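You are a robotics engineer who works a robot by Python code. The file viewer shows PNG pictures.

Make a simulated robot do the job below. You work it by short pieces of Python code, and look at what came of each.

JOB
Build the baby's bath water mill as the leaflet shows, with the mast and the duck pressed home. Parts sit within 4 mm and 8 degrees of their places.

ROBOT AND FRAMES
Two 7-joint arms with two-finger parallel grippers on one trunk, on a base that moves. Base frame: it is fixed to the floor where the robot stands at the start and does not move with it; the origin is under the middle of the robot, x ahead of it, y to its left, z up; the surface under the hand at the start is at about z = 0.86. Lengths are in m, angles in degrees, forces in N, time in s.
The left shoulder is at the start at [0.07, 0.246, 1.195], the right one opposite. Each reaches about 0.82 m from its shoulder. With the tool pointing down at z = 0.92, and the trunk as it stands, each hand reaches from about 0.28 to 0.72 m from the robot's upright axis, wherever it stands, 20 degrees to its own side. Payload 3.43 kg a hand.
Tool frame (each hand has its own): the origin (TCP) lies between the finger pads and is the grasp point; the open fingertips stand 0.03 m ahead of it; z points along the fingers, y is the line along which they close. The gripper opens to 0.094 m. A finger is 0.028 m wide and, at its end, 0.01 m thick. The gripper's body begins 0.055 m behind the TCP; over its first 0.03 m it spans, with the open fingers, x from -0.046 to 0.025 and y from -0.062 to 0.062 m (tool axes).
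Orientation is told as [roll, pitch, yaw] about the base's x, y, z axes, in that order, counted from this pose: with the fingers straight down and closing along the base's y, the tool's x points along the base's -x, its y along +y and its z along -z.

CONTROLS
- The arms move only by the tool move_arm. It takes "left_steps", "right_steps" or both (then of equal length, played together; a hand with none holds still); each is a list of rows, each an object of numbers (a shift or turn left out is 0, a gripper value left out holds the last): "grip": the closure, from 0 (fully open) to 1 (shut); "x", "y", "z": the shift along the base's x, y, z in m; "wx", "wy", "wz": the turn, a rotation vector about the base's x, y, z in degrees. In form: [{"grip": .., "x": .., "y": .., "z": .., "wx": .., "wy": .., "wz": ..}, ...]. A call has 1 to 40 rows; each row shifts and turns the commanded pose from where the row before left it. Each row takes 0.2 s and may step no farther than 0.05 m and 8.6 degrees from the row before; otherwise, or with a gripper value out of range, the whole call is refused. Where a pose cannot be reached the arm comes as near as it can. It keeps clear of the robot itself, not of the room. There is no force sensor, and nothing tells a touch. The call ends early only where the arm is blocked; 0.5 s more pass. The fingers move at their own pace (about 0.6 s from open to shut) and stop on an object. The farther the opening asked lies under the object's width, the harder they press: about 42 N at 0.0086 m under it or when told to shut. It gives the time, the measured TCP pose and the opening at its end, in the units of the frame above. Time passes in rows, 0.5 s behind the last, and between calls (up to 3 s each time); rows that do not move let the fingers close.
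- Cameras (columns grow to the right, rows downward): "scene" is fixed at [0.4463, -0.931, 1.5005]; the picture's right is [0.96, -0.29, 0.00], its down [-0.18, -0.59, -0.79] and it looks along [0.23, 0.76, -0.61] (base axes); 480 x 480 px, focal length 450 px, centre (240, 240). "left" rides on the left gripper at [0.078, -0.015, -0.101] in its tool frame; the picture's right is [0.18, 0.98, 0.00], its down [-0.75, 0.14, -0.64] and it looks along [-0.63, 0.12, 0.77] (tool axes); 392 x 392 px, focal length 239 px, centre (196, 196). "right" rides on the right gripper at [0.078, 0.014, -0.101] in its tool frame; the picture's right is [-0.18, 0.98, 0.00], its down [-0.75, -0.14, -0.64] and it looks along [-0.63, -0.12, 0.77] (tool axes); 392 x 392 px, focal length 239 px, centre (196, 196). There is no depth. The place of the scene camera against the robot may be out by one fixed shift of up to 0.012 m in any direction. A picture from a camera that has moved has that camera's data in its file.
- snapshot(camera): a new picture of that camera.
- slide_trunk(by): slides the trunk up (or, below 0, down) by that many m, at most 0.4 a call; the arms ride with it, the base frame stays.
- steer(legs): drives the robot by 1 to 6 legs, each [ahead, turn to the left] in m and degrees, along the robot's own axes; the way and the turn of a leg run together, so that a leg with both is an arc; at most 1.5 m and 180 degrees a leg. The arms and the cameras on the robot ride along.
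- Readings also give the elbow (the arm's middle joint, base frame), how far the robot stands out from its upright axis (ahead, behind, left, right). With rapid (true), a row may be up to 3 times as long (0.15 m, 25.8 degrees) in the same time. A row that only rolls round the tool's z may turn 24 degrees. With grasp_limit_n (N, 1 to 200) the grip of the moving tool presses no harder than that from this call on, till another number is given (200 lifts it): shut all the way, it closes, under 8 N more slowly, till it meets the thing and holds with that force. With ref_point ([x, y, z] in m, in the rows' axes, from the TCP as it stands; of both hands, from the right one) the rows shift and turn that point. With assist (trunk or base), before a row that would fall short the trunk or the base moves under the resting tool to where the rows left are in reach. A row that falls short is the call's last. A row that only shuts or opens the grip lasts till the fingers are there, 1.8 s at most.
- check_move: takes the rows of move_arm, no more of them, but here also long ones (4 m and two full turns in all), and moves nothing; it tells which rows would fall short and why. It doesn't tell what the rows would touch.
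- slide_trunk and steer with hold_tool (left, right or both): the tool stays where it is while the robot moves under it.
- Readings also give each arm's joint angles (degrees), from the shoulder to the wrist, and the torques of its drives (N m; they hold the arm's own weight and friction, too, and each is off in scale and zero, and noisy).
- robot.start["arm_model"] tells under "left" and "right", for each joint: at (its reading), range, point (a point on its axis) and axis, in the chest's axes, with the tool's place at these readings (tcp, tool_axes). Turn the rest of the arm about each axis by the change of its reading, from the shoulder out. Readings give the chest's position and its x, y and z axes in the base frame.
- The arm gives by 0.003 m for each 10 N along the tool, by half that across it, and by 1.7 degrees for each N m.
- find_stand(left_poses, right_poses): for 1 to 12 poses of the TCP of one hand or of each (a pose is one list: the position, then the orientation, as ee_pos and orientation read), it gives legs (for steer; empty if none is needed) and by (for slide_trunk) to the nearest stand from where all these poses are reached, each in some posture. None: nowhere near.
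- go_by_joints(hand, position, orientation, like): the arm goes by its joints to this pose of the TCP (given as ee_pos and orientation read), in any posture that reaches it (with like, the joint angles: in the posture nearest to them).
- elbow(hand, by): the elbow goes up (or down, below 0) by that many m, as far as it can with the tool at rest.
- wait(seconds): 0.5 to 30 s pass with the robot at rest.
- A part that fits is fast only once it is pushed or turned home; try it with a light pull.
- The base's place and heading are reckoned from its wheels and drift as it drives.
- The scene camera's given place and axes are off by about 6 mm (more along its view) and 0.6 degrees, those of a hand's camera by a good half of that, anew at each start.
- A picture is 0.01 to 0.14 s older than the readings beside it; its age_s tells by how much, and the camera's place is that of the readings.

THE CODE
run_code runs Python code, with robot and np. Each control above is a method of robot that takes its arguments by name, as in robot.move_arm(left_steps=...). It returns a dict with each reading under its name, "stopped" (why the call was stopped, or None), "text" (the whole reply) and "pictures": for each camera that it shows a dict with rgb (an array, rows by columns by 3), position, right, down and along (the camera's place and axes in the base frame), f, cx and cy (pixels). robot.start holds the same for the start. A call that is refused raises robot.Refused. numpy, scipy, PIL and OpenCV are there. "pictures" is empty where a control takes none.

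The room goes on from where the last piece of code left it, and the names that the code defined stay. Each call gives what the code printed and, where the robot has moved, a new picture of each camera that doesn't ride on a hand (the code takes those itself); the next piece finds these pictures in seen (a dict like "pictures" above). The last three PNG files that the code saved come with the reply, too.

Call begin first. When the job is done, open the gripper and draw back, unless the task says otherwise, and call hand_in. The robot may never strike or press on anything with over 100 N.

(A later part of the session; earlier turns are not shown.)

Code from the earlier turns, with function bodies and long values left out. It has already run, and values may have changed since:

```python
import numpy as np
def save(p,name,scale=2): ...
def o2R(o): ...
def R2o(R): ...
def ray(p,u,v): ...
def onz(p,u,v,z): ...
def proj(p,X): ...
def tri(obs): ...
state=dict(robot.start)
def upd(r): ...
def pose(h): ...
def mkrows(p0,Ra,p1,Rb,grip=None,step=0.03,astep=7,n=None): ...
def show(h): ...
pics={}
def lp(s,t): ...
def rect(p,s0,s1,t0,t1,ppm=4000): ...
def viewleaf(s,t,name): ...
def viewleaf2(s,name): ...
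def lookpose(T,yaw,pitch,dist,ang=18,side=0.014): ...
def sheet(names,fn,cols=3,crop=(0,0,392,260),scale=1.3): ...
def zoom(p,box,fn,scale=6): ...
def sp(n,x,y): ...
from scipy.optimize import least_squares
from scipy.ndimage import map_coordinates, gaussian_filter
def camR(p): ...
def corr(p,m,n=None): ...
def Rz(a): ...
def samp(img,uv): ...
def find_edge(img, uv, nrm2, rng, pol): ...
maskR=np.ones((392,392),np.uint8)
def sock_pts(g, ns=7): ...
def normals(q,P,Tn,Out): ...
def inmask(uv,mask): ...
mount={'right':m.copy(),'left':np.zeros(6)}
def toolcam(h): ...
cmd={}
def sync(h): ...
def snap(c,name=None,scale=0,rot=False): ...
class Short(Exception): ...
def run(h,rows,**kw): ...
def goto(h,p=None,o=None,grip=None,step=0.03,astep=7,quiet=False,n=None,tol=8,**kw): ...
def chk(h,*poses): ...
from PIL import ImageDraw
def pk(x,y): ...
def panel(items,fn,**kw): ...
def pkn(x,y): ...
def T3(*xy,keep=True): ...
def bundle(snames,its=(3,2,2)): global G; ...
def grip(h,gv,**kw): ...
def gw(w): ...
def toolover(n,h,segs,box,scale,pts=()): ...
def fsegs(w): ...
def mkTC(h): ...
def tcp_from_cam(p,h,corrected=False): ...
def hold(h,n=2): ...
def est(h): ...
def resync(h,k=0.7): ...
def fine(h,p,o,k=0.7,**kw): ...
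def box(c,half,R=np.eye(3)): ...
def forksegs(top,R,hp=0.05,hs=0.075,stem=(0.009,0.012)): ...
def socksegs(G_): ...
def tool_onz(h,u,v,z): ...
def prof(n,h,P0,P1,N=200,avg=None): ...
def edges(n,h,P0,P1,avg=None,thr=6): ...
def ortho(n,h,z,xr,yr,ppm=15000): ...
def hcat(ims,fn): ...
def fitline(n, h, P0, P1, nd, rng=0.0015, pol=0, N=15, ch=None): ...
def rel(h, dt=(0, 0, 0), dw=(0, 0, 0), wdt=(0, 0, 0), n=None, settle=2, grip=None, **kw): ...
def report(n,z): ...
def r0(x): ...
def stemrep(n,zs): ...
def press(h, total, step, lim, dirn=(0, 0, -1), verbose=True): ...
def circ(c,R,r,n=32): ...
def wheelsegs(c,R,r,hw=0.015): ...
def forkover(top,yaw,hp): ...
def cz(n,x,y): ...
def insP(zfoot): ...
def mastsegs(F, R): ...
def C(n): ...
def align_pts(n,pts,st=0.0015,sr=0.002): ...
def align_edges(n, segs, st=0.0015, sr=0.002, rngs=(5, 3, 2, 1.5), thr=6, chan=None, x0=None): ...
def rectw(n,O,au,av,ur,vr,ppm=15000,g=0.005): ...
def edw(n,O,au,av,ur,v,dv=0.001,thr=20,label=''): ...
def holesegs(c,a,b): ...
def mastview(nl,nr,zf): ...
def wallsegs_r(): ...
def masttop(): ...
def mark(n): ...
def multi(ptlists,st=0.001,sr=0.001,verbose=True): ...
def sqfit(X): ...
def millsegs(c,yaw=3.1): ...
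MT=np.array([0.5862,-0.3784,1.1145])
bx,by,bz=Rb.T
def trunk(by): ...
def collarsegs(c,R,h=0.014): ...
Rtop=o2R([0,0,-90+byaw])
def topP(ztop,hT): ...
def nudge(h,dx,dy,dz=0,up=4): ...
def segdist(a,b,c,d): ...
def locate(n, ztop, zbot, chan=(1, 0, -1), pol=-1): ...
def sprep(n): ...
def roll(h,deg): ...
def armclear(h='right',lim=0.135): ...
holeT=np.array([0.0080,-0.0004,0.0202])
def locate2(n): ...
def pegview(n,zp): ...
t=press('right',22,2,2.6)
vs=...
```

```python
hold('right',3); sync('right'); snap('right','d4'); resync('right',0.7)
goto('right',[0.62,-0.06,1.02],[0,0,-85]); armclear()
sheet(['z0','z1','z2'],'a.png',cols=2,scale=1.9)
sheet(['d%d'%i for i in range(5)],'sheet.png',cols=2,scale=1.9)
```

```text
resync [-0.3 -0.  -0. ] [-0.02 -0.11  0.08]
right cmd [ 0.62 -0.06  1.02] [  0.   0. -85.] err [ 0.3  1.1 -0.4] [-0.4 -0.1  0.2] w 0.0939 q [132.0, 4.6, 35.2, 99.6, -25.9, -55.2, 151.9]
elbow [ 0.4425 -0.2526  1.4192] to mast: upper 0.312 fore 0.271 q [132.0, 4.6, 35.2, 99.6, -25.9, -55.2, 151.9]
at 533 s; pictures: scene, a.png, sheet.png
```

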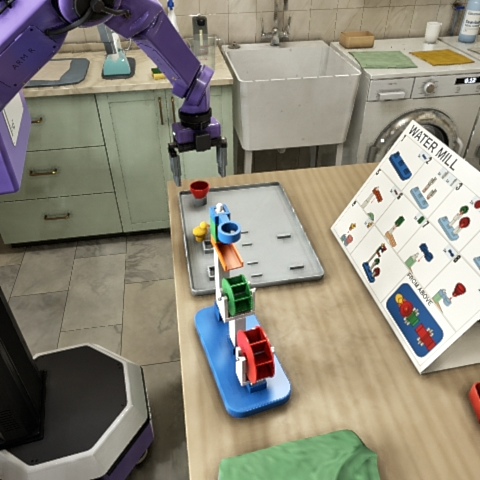

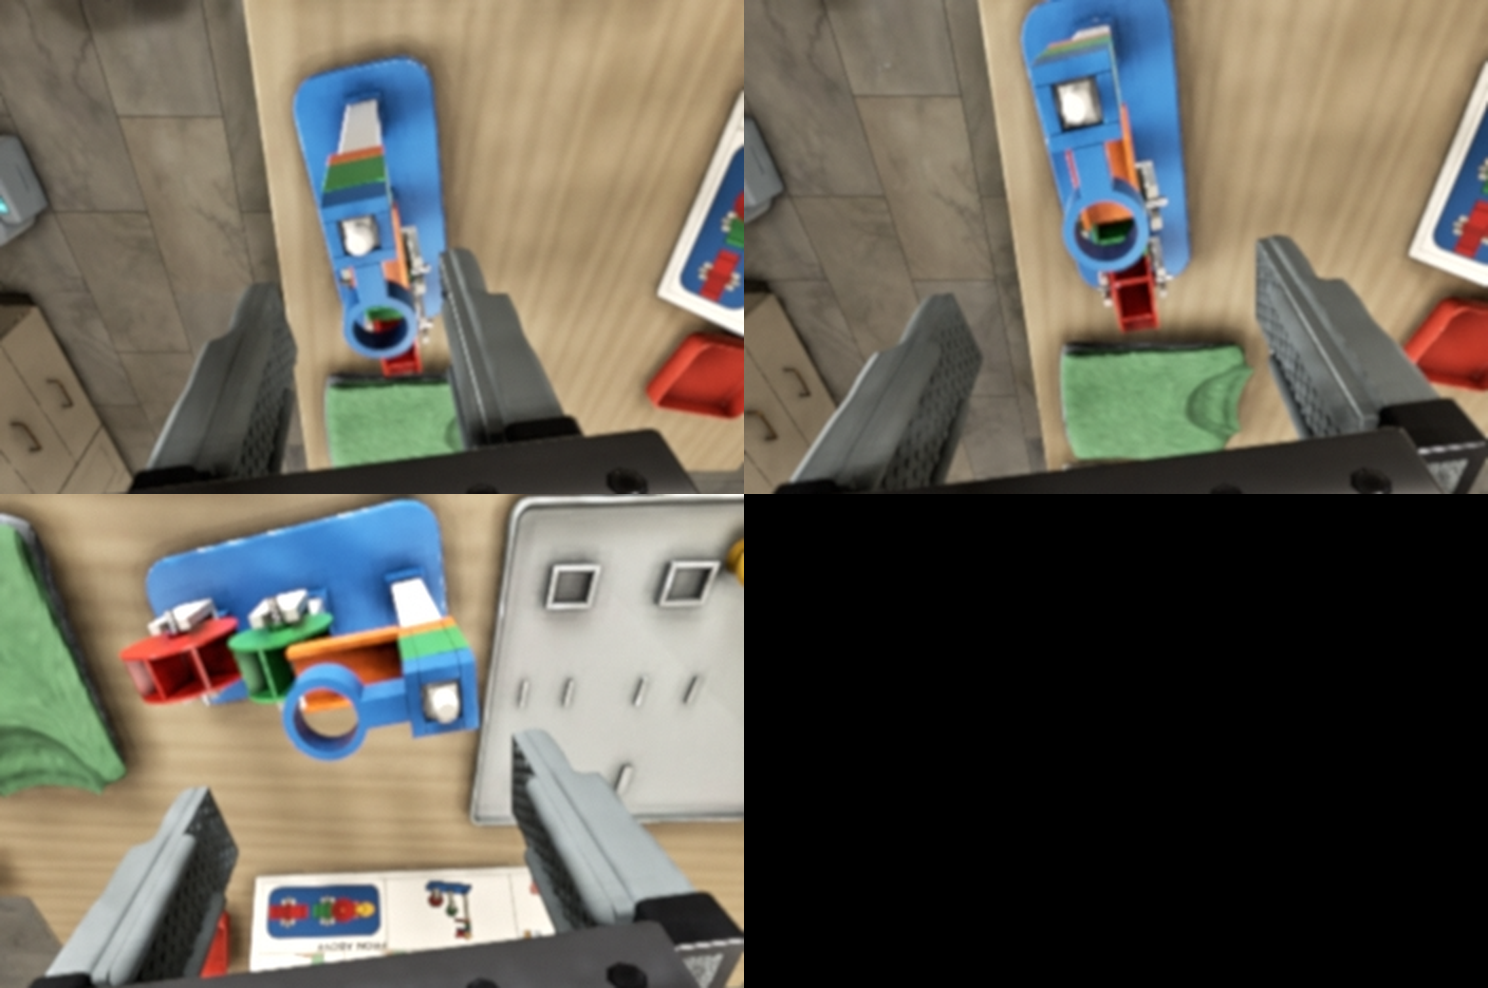

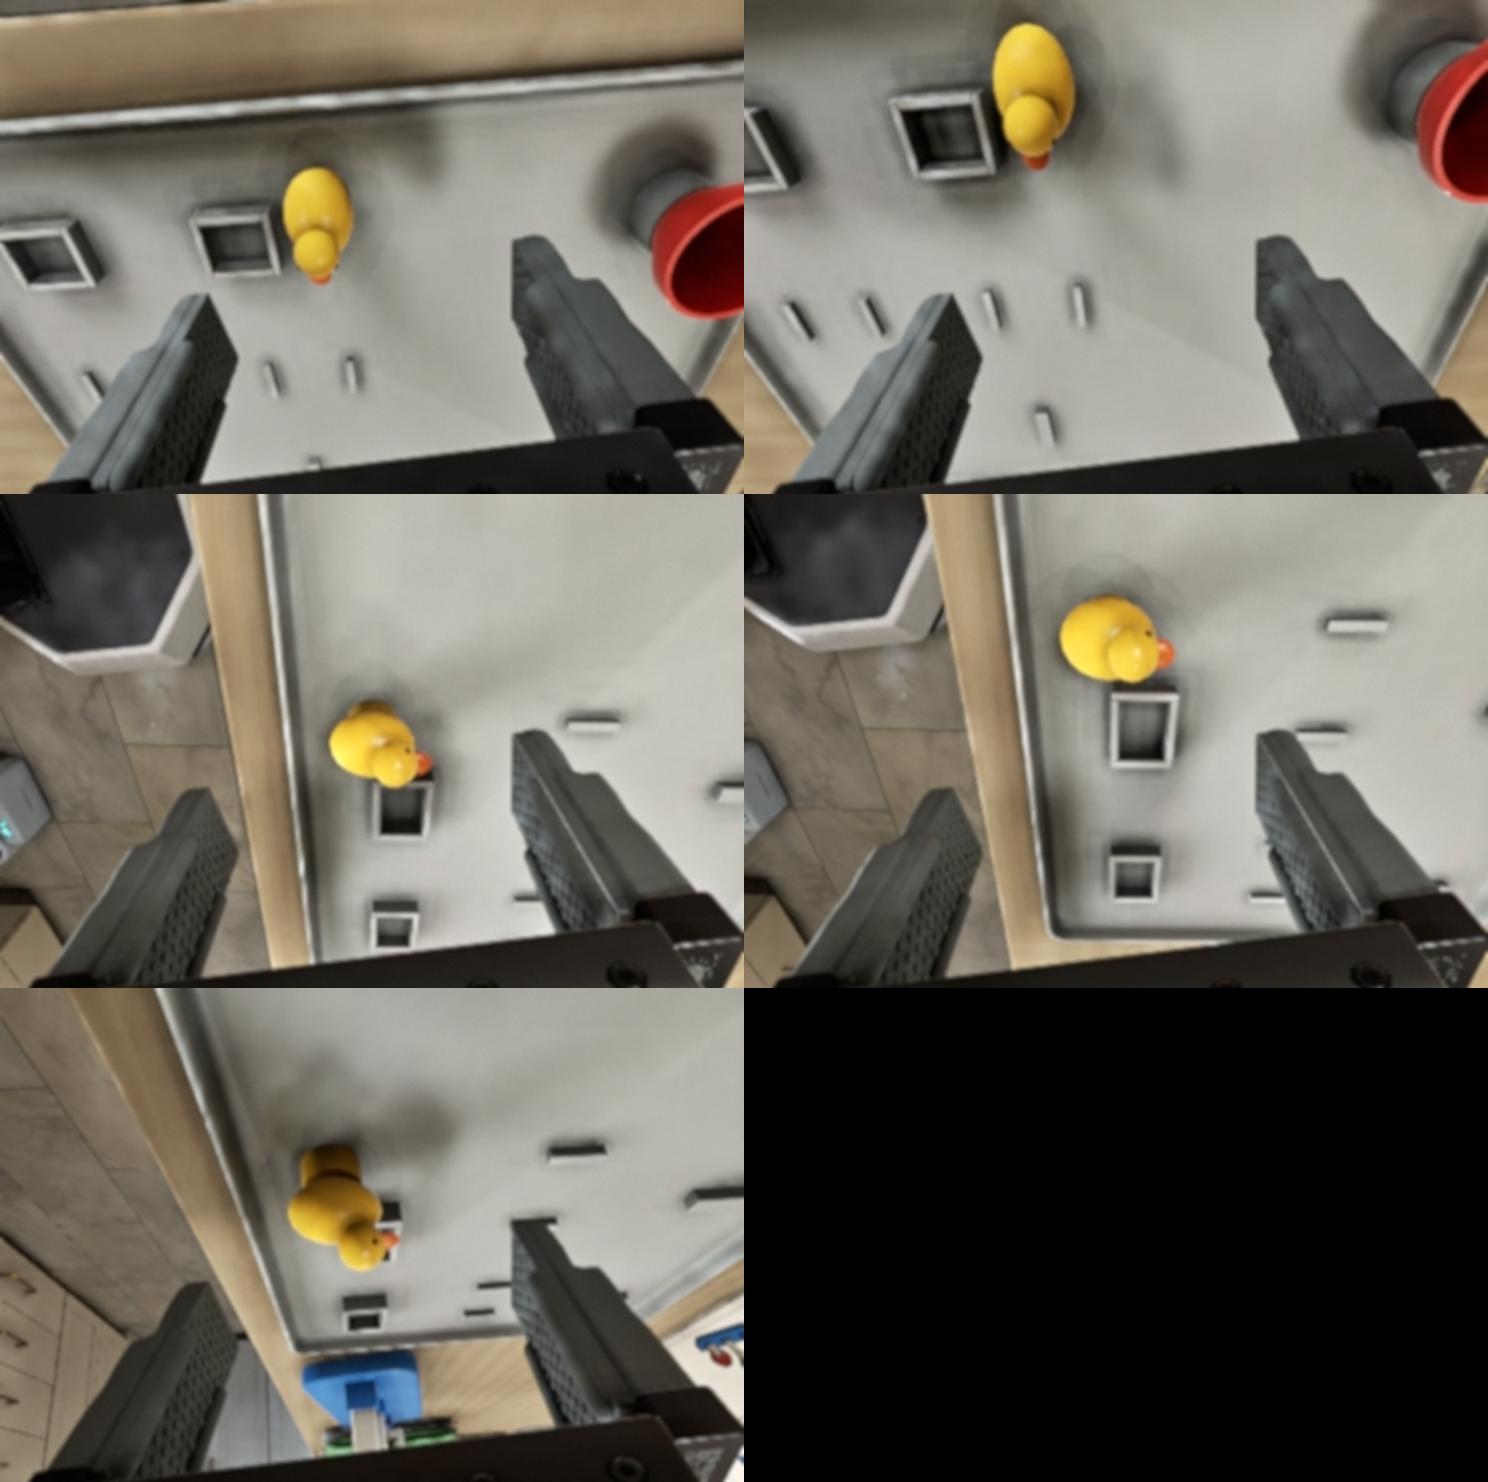

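```python
def hcirc(c,r,n=36):
    V=[np.array(c)+[r*np.cos(a),r*np.sin(a),0] for a in np.linspace(0,2*np.pi,n+1)]; return list(zip(V[:-1],V[1:]))
def fitcircle(names,c,r,chan,pol,rngs=(6,4,2.5,2),thr=8,st=0.001):
    c=np.array(c,float); an=np.linspace(0,2*np.pi,32,endpoint=False); O=np.c_[np.cos(an),np.sin(an),0*an]; Tn=np.c_[-np.sin(an),np.cos(an),0*an]
    nz=np.zeros((len(names),3)); base={n:corr(pics[n],mount[pics[n].get('hand','right')]) for n in names}
    for rng in rngs:
        obs=[]
        for i,n in enumerate(names):
            q=corr(base[n],np.zeros(6),np.r_[nz[i],0,0,0]); uv,nn=normals(q,c+r*O,Tn,O)
            e_,s_=find_edge(gaussian_filter(pics[n]['rgb'].astype(float)@np.array(chan),0.6),uv,nn,rng,pol); obs.append(((s_>thr)&inmask(uv,maskR),e_,nn))
        def res(x):
            nz_=x[4:].reshape(-1,3)
            return np.concatenate([(((proj(corr(base[n],np.zeros(6),np.r_[nz_[i],0,0,0]),x[:3]+x[3]*O)-obs[i][1])*obs[i][2]).sum(1))[obs[i][0]]/0.6 for i,n in enumerate(names)]+[x[4:]/st])
        so=least_squares(res,np.r_[c,r,nz.ravel()],x_scale=1e-3,loss='soft_l1'); c=so.x[:3];r=so.x[3];nz=so.x[4:].reshape(-1,3)
    print(c,r,'rms',np.std(so.fun)*0.6,(nz*1e3).round(1).tolist()); return c,r
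c0=tri([(C('r0'),448/1.9,208/1.9),(C('r3'),(1127-744)/1.9,(720-494)/1.9),(C('r6'),579/1.9,(691-494)/1.9),(C('r5'),(1183-744)/1.9,348/1.9)]);print(c0)
fuC,fuR=fitcircle(['r0','r2','r3','r6','t2'],c0[0],0.026,(1,-1,0),-1)
c1=tri([(C('z0'),379/1.9,326/1.9),(C('z1'),(1107-744)/1.9,231/1.9),(C('z2'),324/1.9,(720-494)/1.9)]);print(c1, MT-by*0.0455)
sg=hcirc(fuC,fuR)+[(fuC,fuC-[0,0,0.05])]
panel([(n,fuC-[0,0,0.02]) for n in['r0','r5','d0','r2','S','o0']][:5],'a.png',half=50,scale=5,segs=sg)
```

```text
(array([0.6331, 0.0364, 0.9088]), [array([ 0.8, -0.1]), array([-0.3,  1.2]), array([-0.4,  2.4]), array([-0.1, -1.6])])
[0.6337 0.0349 0.9142] 0.02558206644877127 rms 0.5441184988310943 [[0.5, 0.4, -1.6], [-0.1, 0.6, 0.5], [0.3, -0.4, 1.3], [-2.0, -0.4, -1.3], [0.3, -0.1, 0.5]]
(array([ 0.5893, -0.4251,  1.1102]), [array([1.4, 1.5]), array([ 0.4, -0.2]), array([ 1.2, -2.2])]) [ 0.5888 -0.4238  1.1145]
at 533 s; pictures: a.png
```

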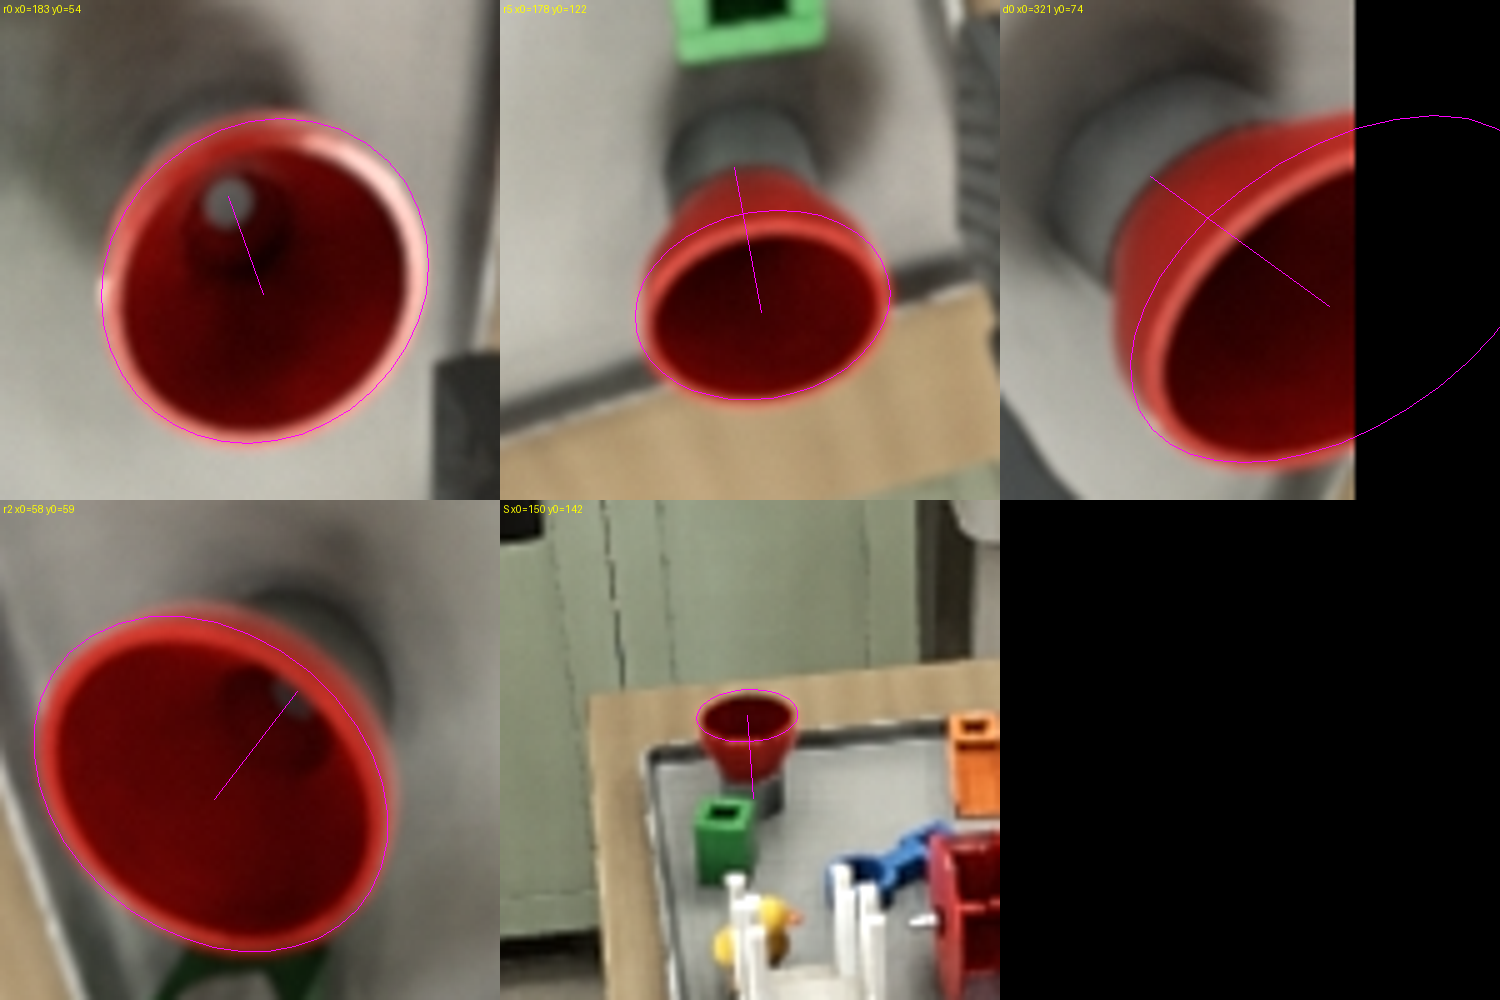

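```python
fuC,fuR=fitcircle(['r0','r2','r3','r5','r6','t2'],fuC+[0,0,0.002],0.0225,(1,0,0),1,rngs=(4,3,2,2))
riC,riR=fitcircle(['z0','z1','z2'],[0.5889,-0.424,1.113],0.0163,(-1,0,1),-1,rngs=(3,2,2))
def rectw2(n,O,ur,vr):
    q=C(n); d=np.array(O)-q['position']; d[2]=0; d/=np.linalg.norm(d); return rectw(n,O,np.cross(d,[0,0,1]),[0,0,1],ur,vr,ppm=7000)
hcat([rectw2(n,fuC,(-0.035,0.035),(-0.07,0.02)) for n in('r5','S','x0')],'a.png')
panel([(n,riC) for n in['z0','z1','z2']],'b.png',half=35,scale=7,segs=hcirc([0.5889,-0.4240,1.1135],0.0123)+hcirc([0.5889,-0.4240,1.1135],0.0165))
```

```text
[0.6341 0.0355 0.9155] 0.022367525373694224 rms 0.1432701970698746 [[-0.1, 0.8, -0.1], [-0.3, 0.3, -0.0], [0.2, -0.8, 0.2], [0.0, -1.3, 0.3], [-0.7, -0.0, -0.1], [0.9, 0.7, -0.3]]
[ 0.5894 -0.4246  1.113 ] 0.017138280823642528 rms 0.46419650894126524 [[0.2, -0.6, 1.4], [0.3, 0.2, -0.4], [-0.5, 0.3, -0.5]]
at 533 s; pictures: a.png, b.png
```

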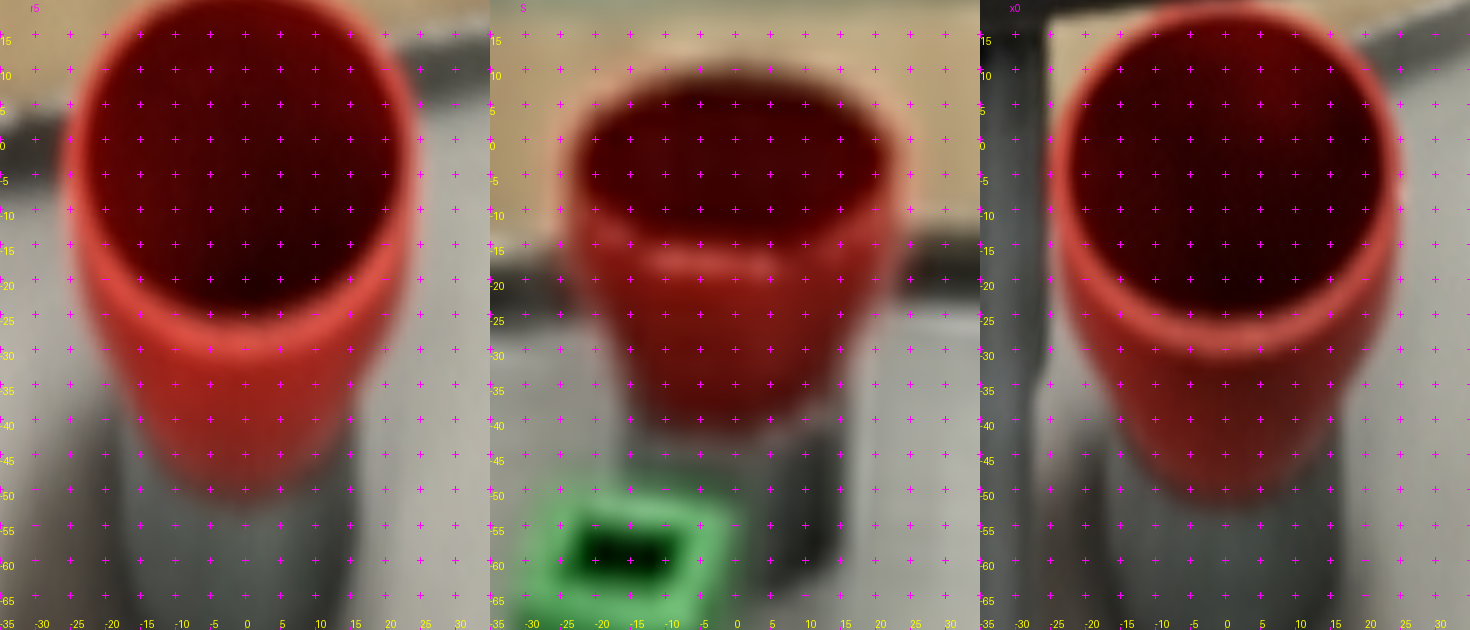

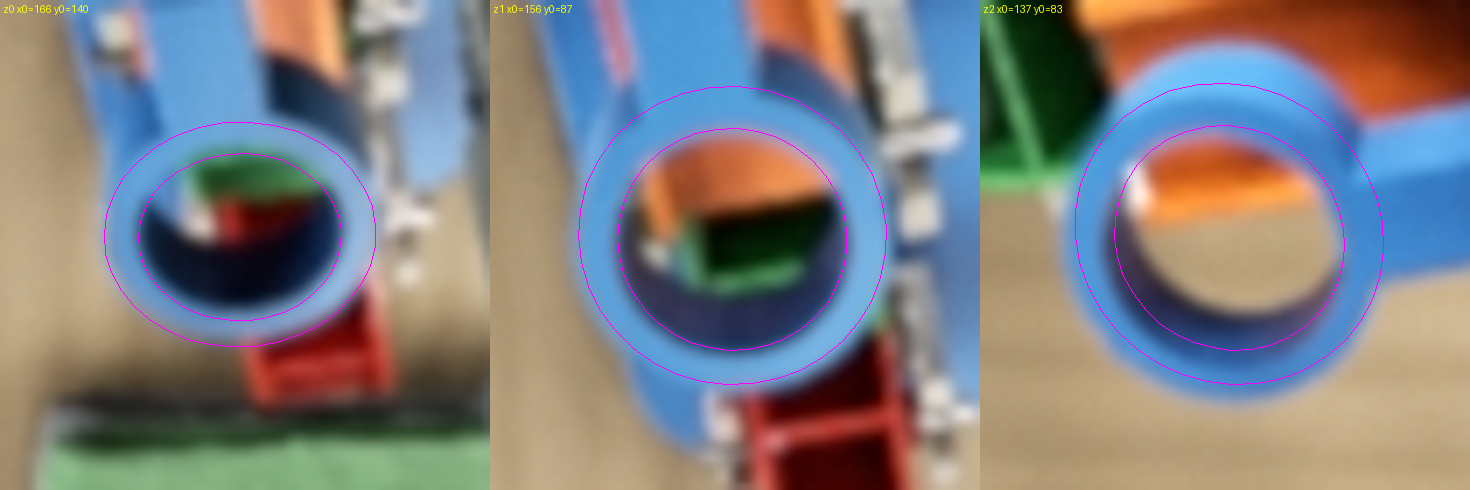

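```python
gfu=fuC+[0,0,0.016]
goto('right',gfu+[0,0,0.07],[0,0,-60],grip=gw(0.072),quiet=True); armclear()
fine('right',gfu+[0,0,0.03],[0,0,-60]); armclear(); snap('right','e0'); t=est('right')[0]; za=t[2]-fuC[2]
hcat([ortho('e0','right',za,(-0.035,0.035),(-0.04,0.04),ppm=9000)],'a.png')
```

```text
elbow [ 0.47   -0.1957  1.3701] to mast: upper 0.294 fore 0.293 q [120.1, -5.9, 44.0, 81.9, -26.6, -63.8, 136.4]
resync [-0.3  0.6  0.4] [-0.13 -0.05  0.03]
at [0.6336 0.0352 0.9619] err [-0.5 -0.3  0.5] [-0.01 -0.04  0.02] q [116.0, -8.2, 40.9, 80.4, -28.9, -58.9, 135.1]
elbow [ 0.4777 -0.1867  1.3509] to mast: upper 0.285 fore 0.283 q [116.0, -8.2, 40.9, 80.4, -28.9, -58.9, 135.1]
at 538 s; pictures: scene, a.png
```

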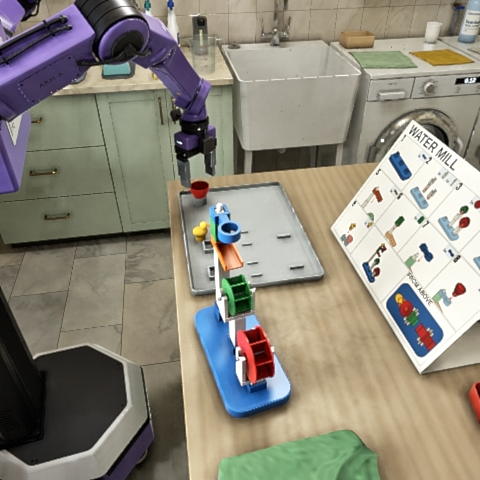

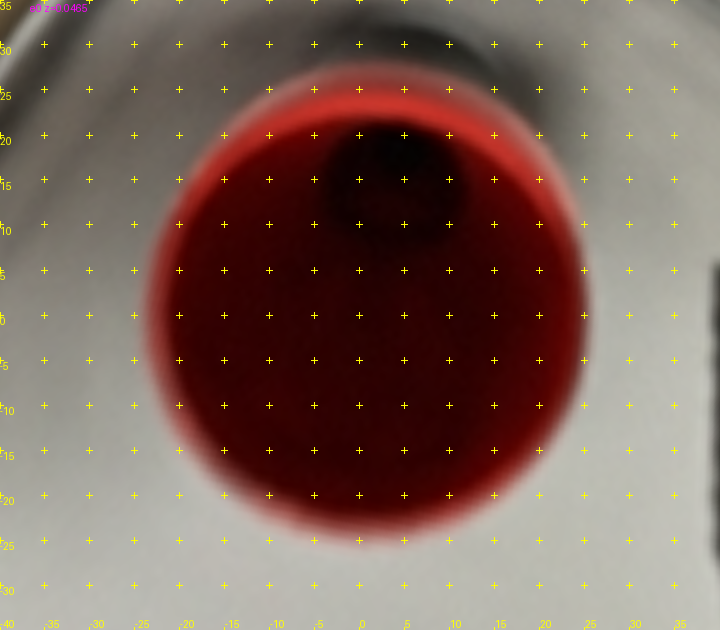

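```python
g2=gfu+cmd['right'][1]@[0,0.001,0]
goto('right',g2,None,step=0.008,quiet=True); hold('right'); tg,Rg=est('right'); print(tg,'in tool',Rg.T@(fuC-tg)); zc=tg[2]-fuC[2]; armclear()
grip('right',1,grasp_limit_n=15); snap('right','e1')
goto('right',g2+[0,0,0.03],None,step=0.007,quiet=True)
goto('right',g2+[0.01,-0.02,0.09],None,step=0.02); hold('right'); snap('right','e2'); snap('scene','s25')
hcat([ortho(n,'right',zc,(-0.035,0.04),(-0.04,0.04),ppm=8000) for n in('e1','e2')],'a.png')
t,R=est('right'); panel([('s25',t-[0,0,0.03])],'b.png',half=40,scale=9,segs=[(t,t-[0,0,0.07])])
```

```text
[0.6342 0.0365 0.9317] in tool [-0.0008 -0.0006  0.0162]
elbow [ 0.481  -0.1806  1.3306] to mast: upper 0.276 fore 0.275 q [111.7, -9.5, 39.4, 78.0, -31.6, -56.6, 134.9]
width 0.0471
right cmd [0.645  0.016  1.0215] [  0.   0. -60.] err [0.5 1.2 2.6] [-0.1  0.1 -0. ] w 0.0471 q [121.9, -2.5, 44.0, 82.7, -25.5, -66.1, 134.4]
at 545 s; pictures: scene, a.png, b.png
```

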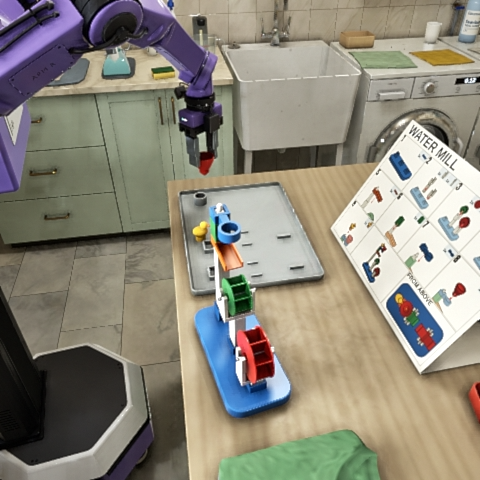

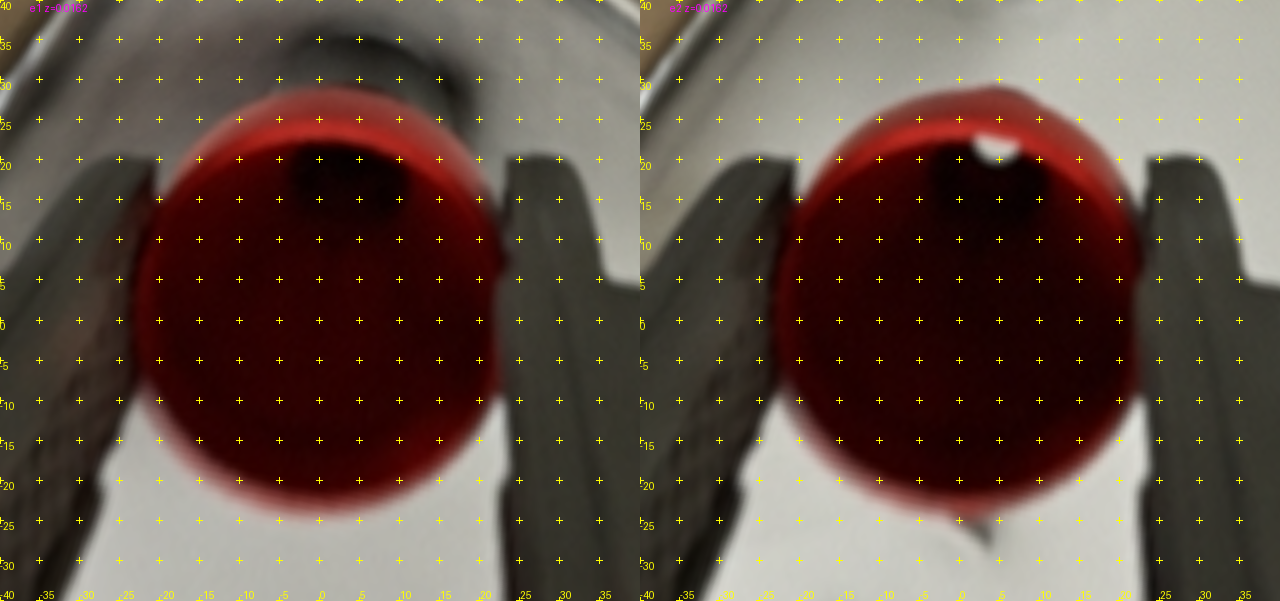

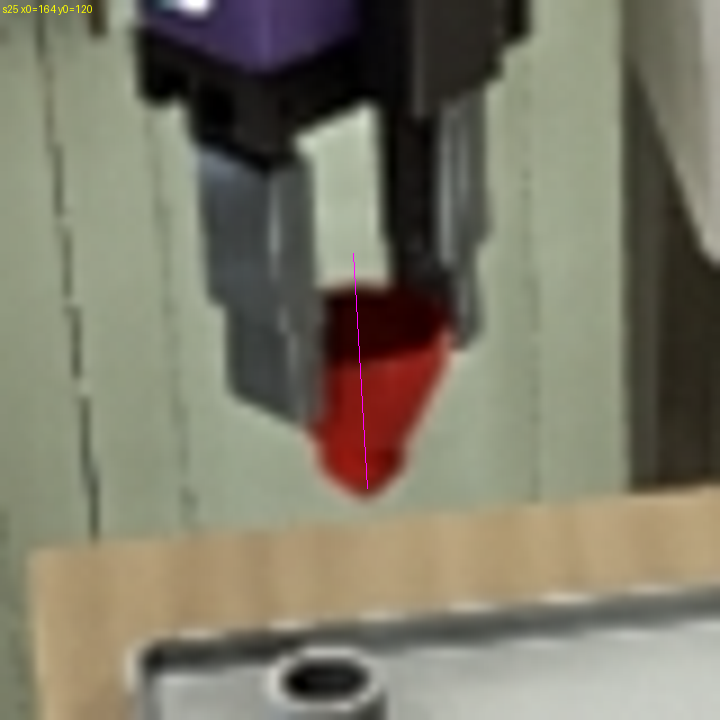

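```python
import inspect
print(state['right_width'],state['right_joint angles'],state['right_elbow'])
chk('right',((0.66,-0.02,1.10),[0,0,-60]),((0.66,-0.14,1.20),[0,0,-75]),((0.65,-0.28,1.24),Rtop),((0.589,-0.424,1.24),Rtop),((0.589,-0.424,1.16),Rtop))
armclear()
snap('scene','S',2)
snap('right','tmp',2)
```

```text
0.0471 [121.9, -2.6, 43.9, 82.6, -25.4, -66.1, 134.4] [0.4673, -0.2139, 1.3801]
8 every row is in reach
elbow [ 0.4673 -0.2139  1.3801] to mast: upper 0.292 fore 0.287 q [121.9, -2.6, 43.9, 82.6, -25.4, -66.1, 134.4]
at 545 s; pictures: scene, S.png, tmp.png
```

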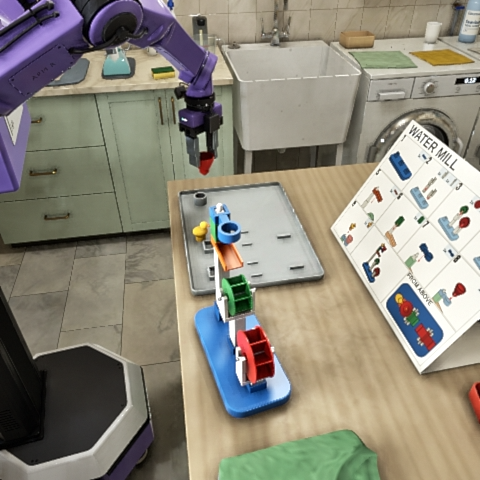

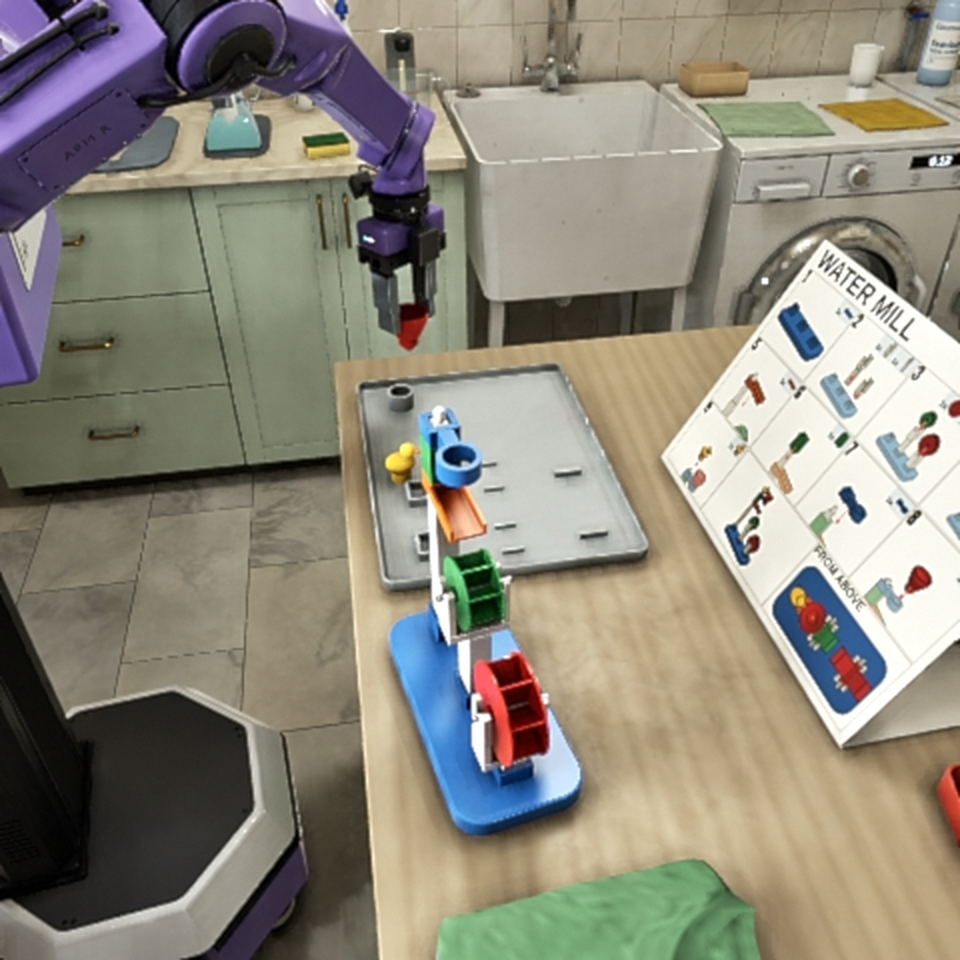

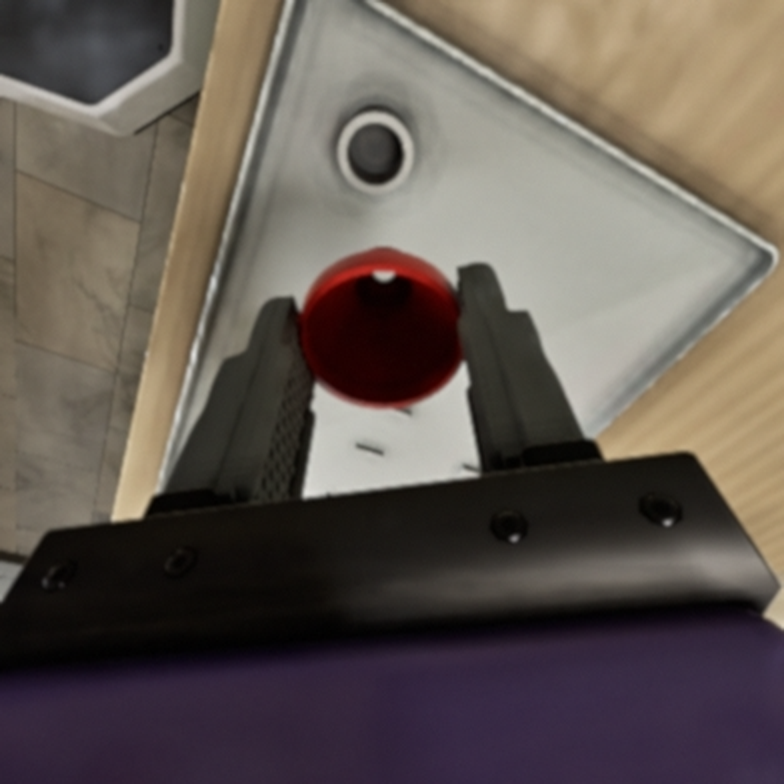

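```python
goto('right',(0.66,-0.02,1.10),[0,0,-60],step=0.025); armclear()
goto('right',(0.66,-0.14,1.21),[0,0,-75],step=0.025); armclear()
goto('right',(0.65,-0.28,1.245),Rtop,step=0.025); armclear()
goto('right',(0.5891,-0.4243,1.245),Rtop,step=0.02); armclear()
hold('right'); print(est('right'))
snap('right','u0',2); snap('scene','S'); zoom('S',(170,100,300,300),'z.png',5)
```

```text
right cmd [ 0.66 -0.02  1.1 ] [  0.   0. -60.] err [-1.2  0.8  1.9] [0.  0.  0.1] w 0.0471 q [130.2, 4.6, 45.6, 84.0, -18.7, -76.2, 132.1]
elbow [ 0.4468 -0.2474  1.4143] to mast: upper 0.309 fore 0.297 q [130.2, 4.6, 45.6, 84.0, -18.7, -76.2, 132.1]
right cmd [ 0.66 -0.14  1.21] [  0.   0. -75.] err [ 1.2 -0.5 -0.4] [-0.2 -0.1  0. ] w 0.0471 q [145.6, 19.5, 39.0, 89.4, -10.1, -89.4, 138.9]
elbow [ 0.3881 -0.3257  1.4643] to mast: upper 0.348 fore 0.305 q [145.6, 19.5, 39.0, 89.4, -10.1, -89.4, 138.9]
right cmd [ 0.65  -0.28   1.245] [  0.    0.  -86.7] err [0.9 2.2 2. ] [-0.1  0.1  0.3] w 0.0471 q [155.6, 34.2, 28.6, 91.2, -10.5, -99.1, 141.1]
elbow [ 0.3403 -0.3992  1.4592] to mast: upper 0.362 fore 0.282 q [155.6, 34.2, 28.6, 91.2, -10.5, -99.1, 141.1]
right cmd [ 0.5891 -0.4243  1.245 ] [  0.    0.  -86.7] err [-0.1  2.  -1.2] [-0.3  0.1  0.4] w 0.0471 q [169.9, 61.1, 22.1, 97.5, -20.8, -118.0, 143.3]
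elbow [ 0.2632 -0.4926  1.3841] to mast: upper 0.378 fore 0.265 q [169.9, 61.1, 22.1, 97.5, -20.8, -118.0, 143.3]
(array([ 0.5888, -0.4227,  1.2442]), array([[-0.0643,  0.9979, -0.0012],
       [ 0.9979,  0.0643, -0.0032],
       [-0.0031, -0.0014, -1.    ]]))
at 554 s; pictures: scene, u0.png, z.png
```

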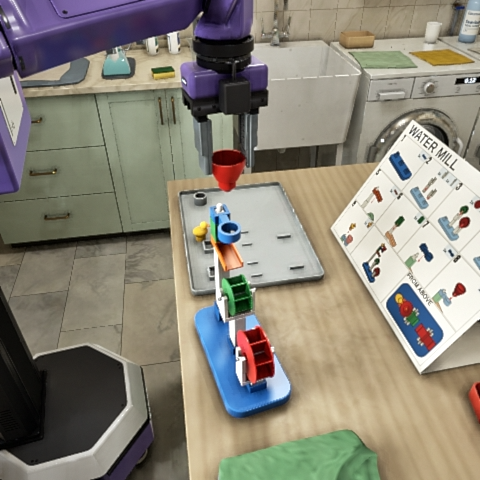

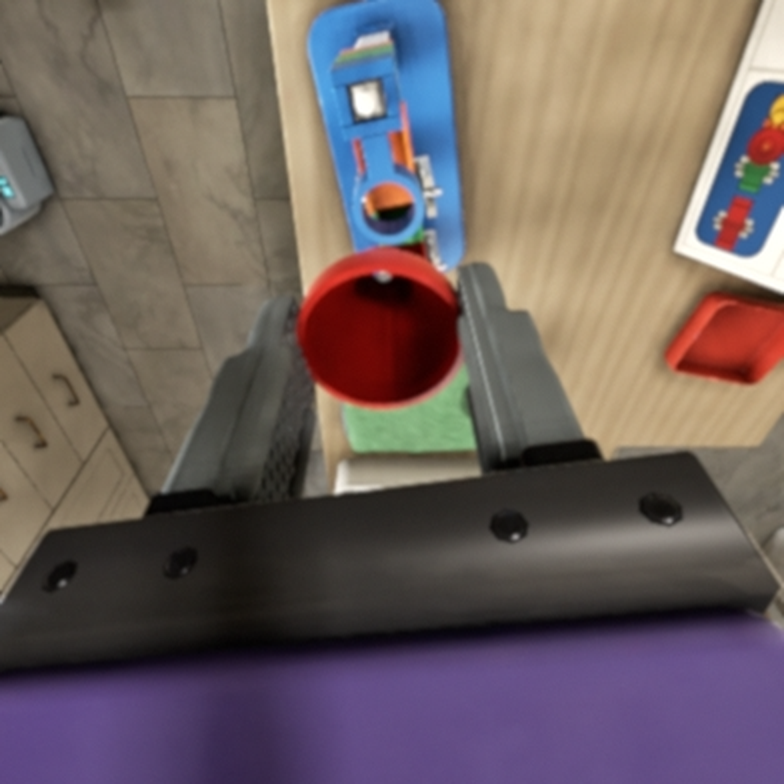

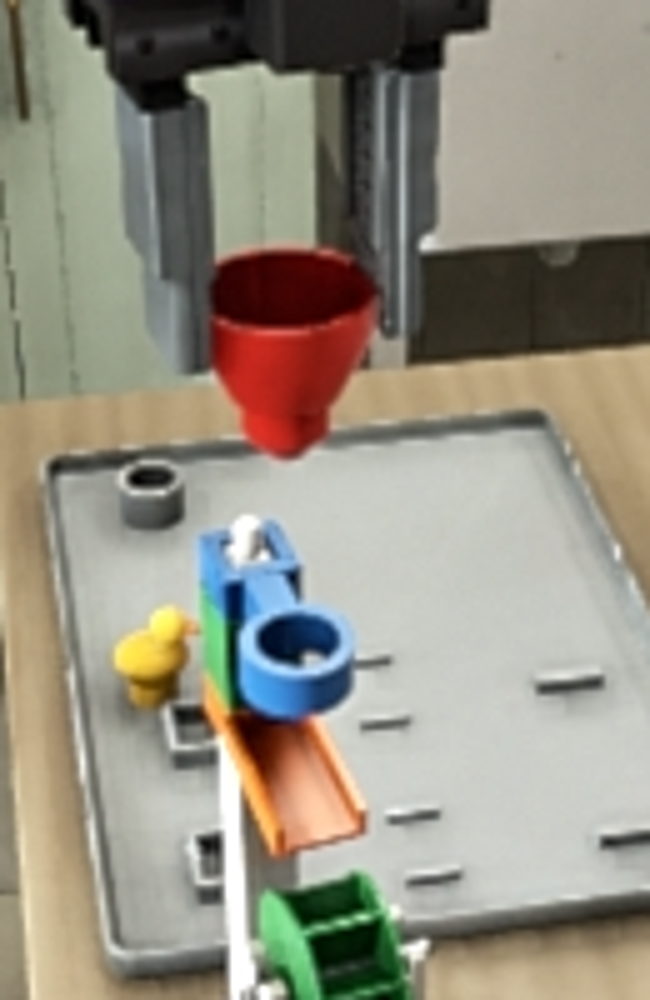

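```python
fine('right',np.array((0.5891,-0.4243,1.215)),Rtop,step=0.01)
snap('right','u1'); snap('scene','S'); zoom('S',(180,140,280,280),'z.png',7)
t,R=est('right'); zt=t[2]-1.113
def circ_on(im,c,r,xr,yr,ppm,col=(0,255,0)):
    d=ImageDraw.Draw(im); 
    for a in np.linspace(0,2*np.pi,60):
        x=c[0]+r*np.cos(a);y=c[1]+r*np.sin(a); u,v=(y-yr[0])*ppm,(xr[1]-x)*ppm; d.ellipse([u-1,v-1,u+1,v+1],fill=col)
    return im
xr=(-0.025,0.06);yr=(-0.03,0.03)
a=ortho('u0','right',1.2442-1.113,xr,yr,10000); b=ortho('u1','right',zt,xr,yr,10000); c=ortho('u1','right',0.0162,(-0.035,0.05),yr,10000)
circ_on(a,(0,0),0.0125,xr,yr,10000);circ_on(b,(0,0),0.0125,xr,yr,10000);circ_on(c,(0,-0.0003),0.0245,(-0.035,0.05),yr,10000)
hcat([a,b,c],'o.png') if 'fn' in inspect.signature(hcat).parameters or len(inspect.signature(hcat).parameters)>1 else hcat([a,b,c]).save('o.png')
```

```text
resync [-0.6  0.8 -0.4] [-0.2   0.11  0.33]
at [ 0.5894 -0.4228  1.2155] err [0.3 1.5 0.5] [ 0.27 -0.07 -0.13] q [162.7, 69.5, 30.9, 100.2, -26.4, -121.3, 148.8]
at 558 s; pictures: scene, z.png, o.png
```

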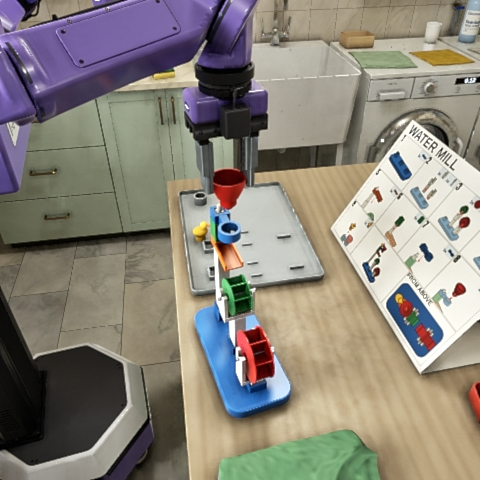

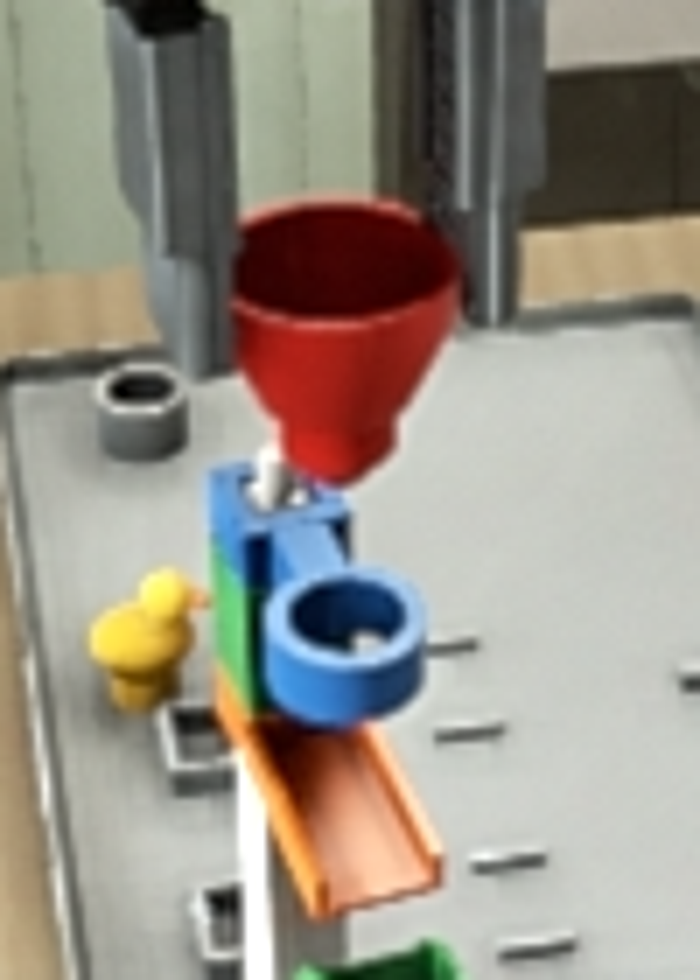

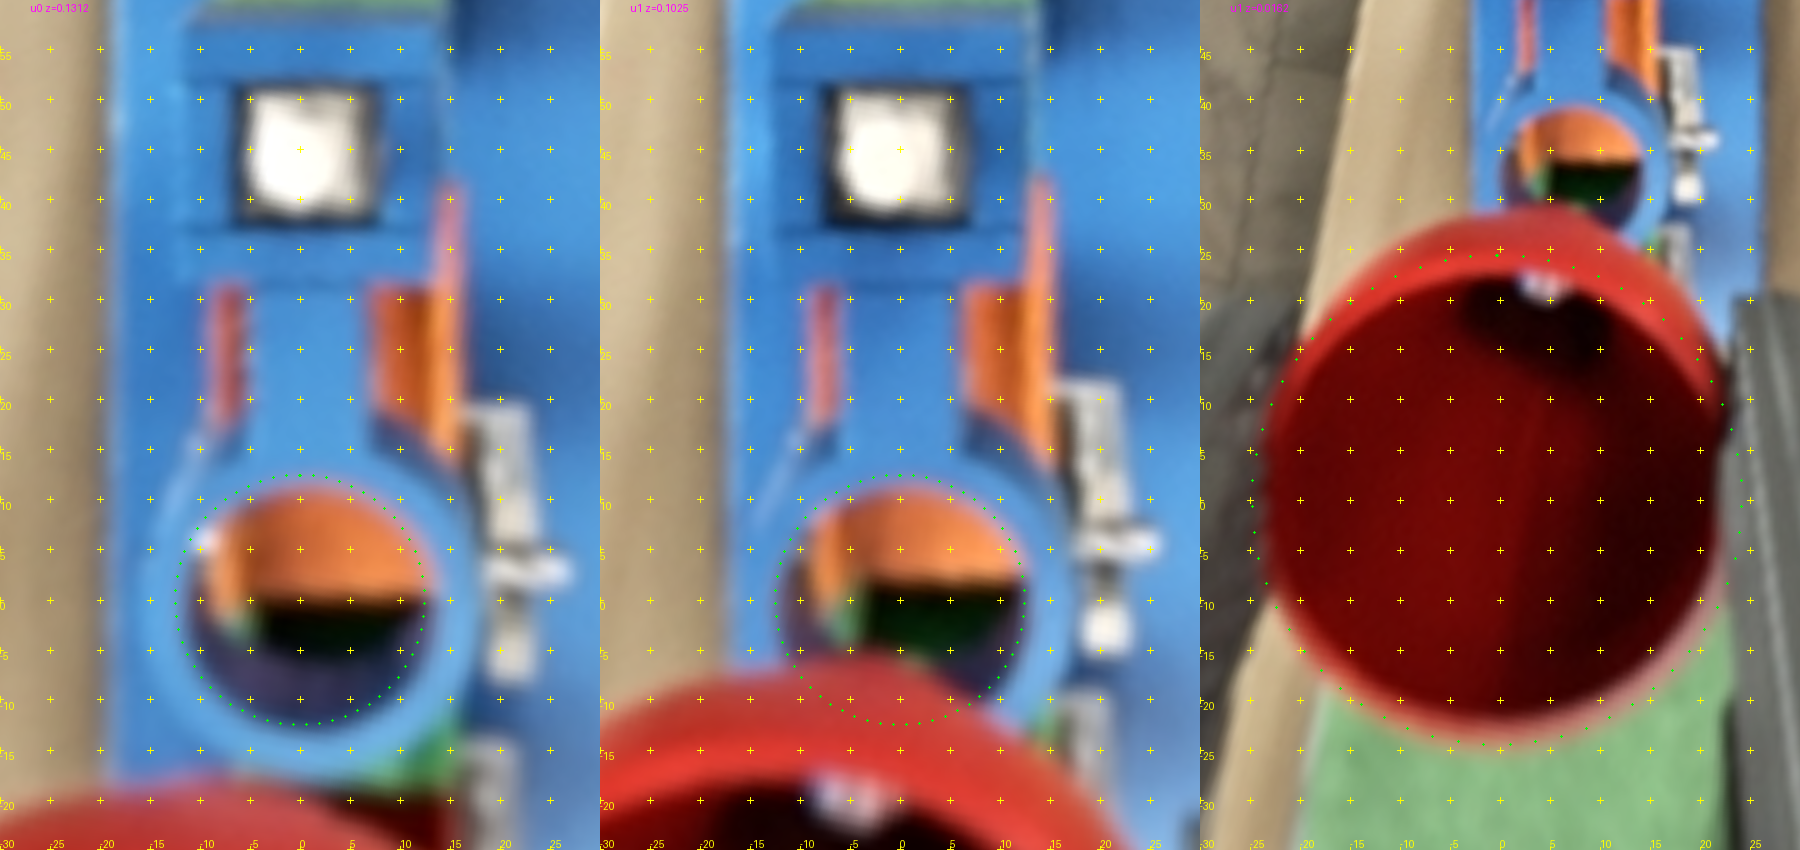

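```python
rel('right',(-1.0,0.6,25))
snap('right','u2'); snap('scene','S'); zoom('S',(180,150,280,280),'z.png',7)
t,R=est('right'); zt=t[2]-1.113
b=ortho('u2','right',zt,xr,yr,10000); circ_on(b,(0,0),0.0125,xr,yr,10000); b.save('o.png')
```

```text
cmd [ 0.5898 -0.4253  1.19  ] est [ 0.5893 -0.4251  1.1903] err [-0.5  0.2  0.3] [ 0.22 -0.01 -0.13] w 0.0471
at 559 s; pictures: scene, z.png, o.png
```

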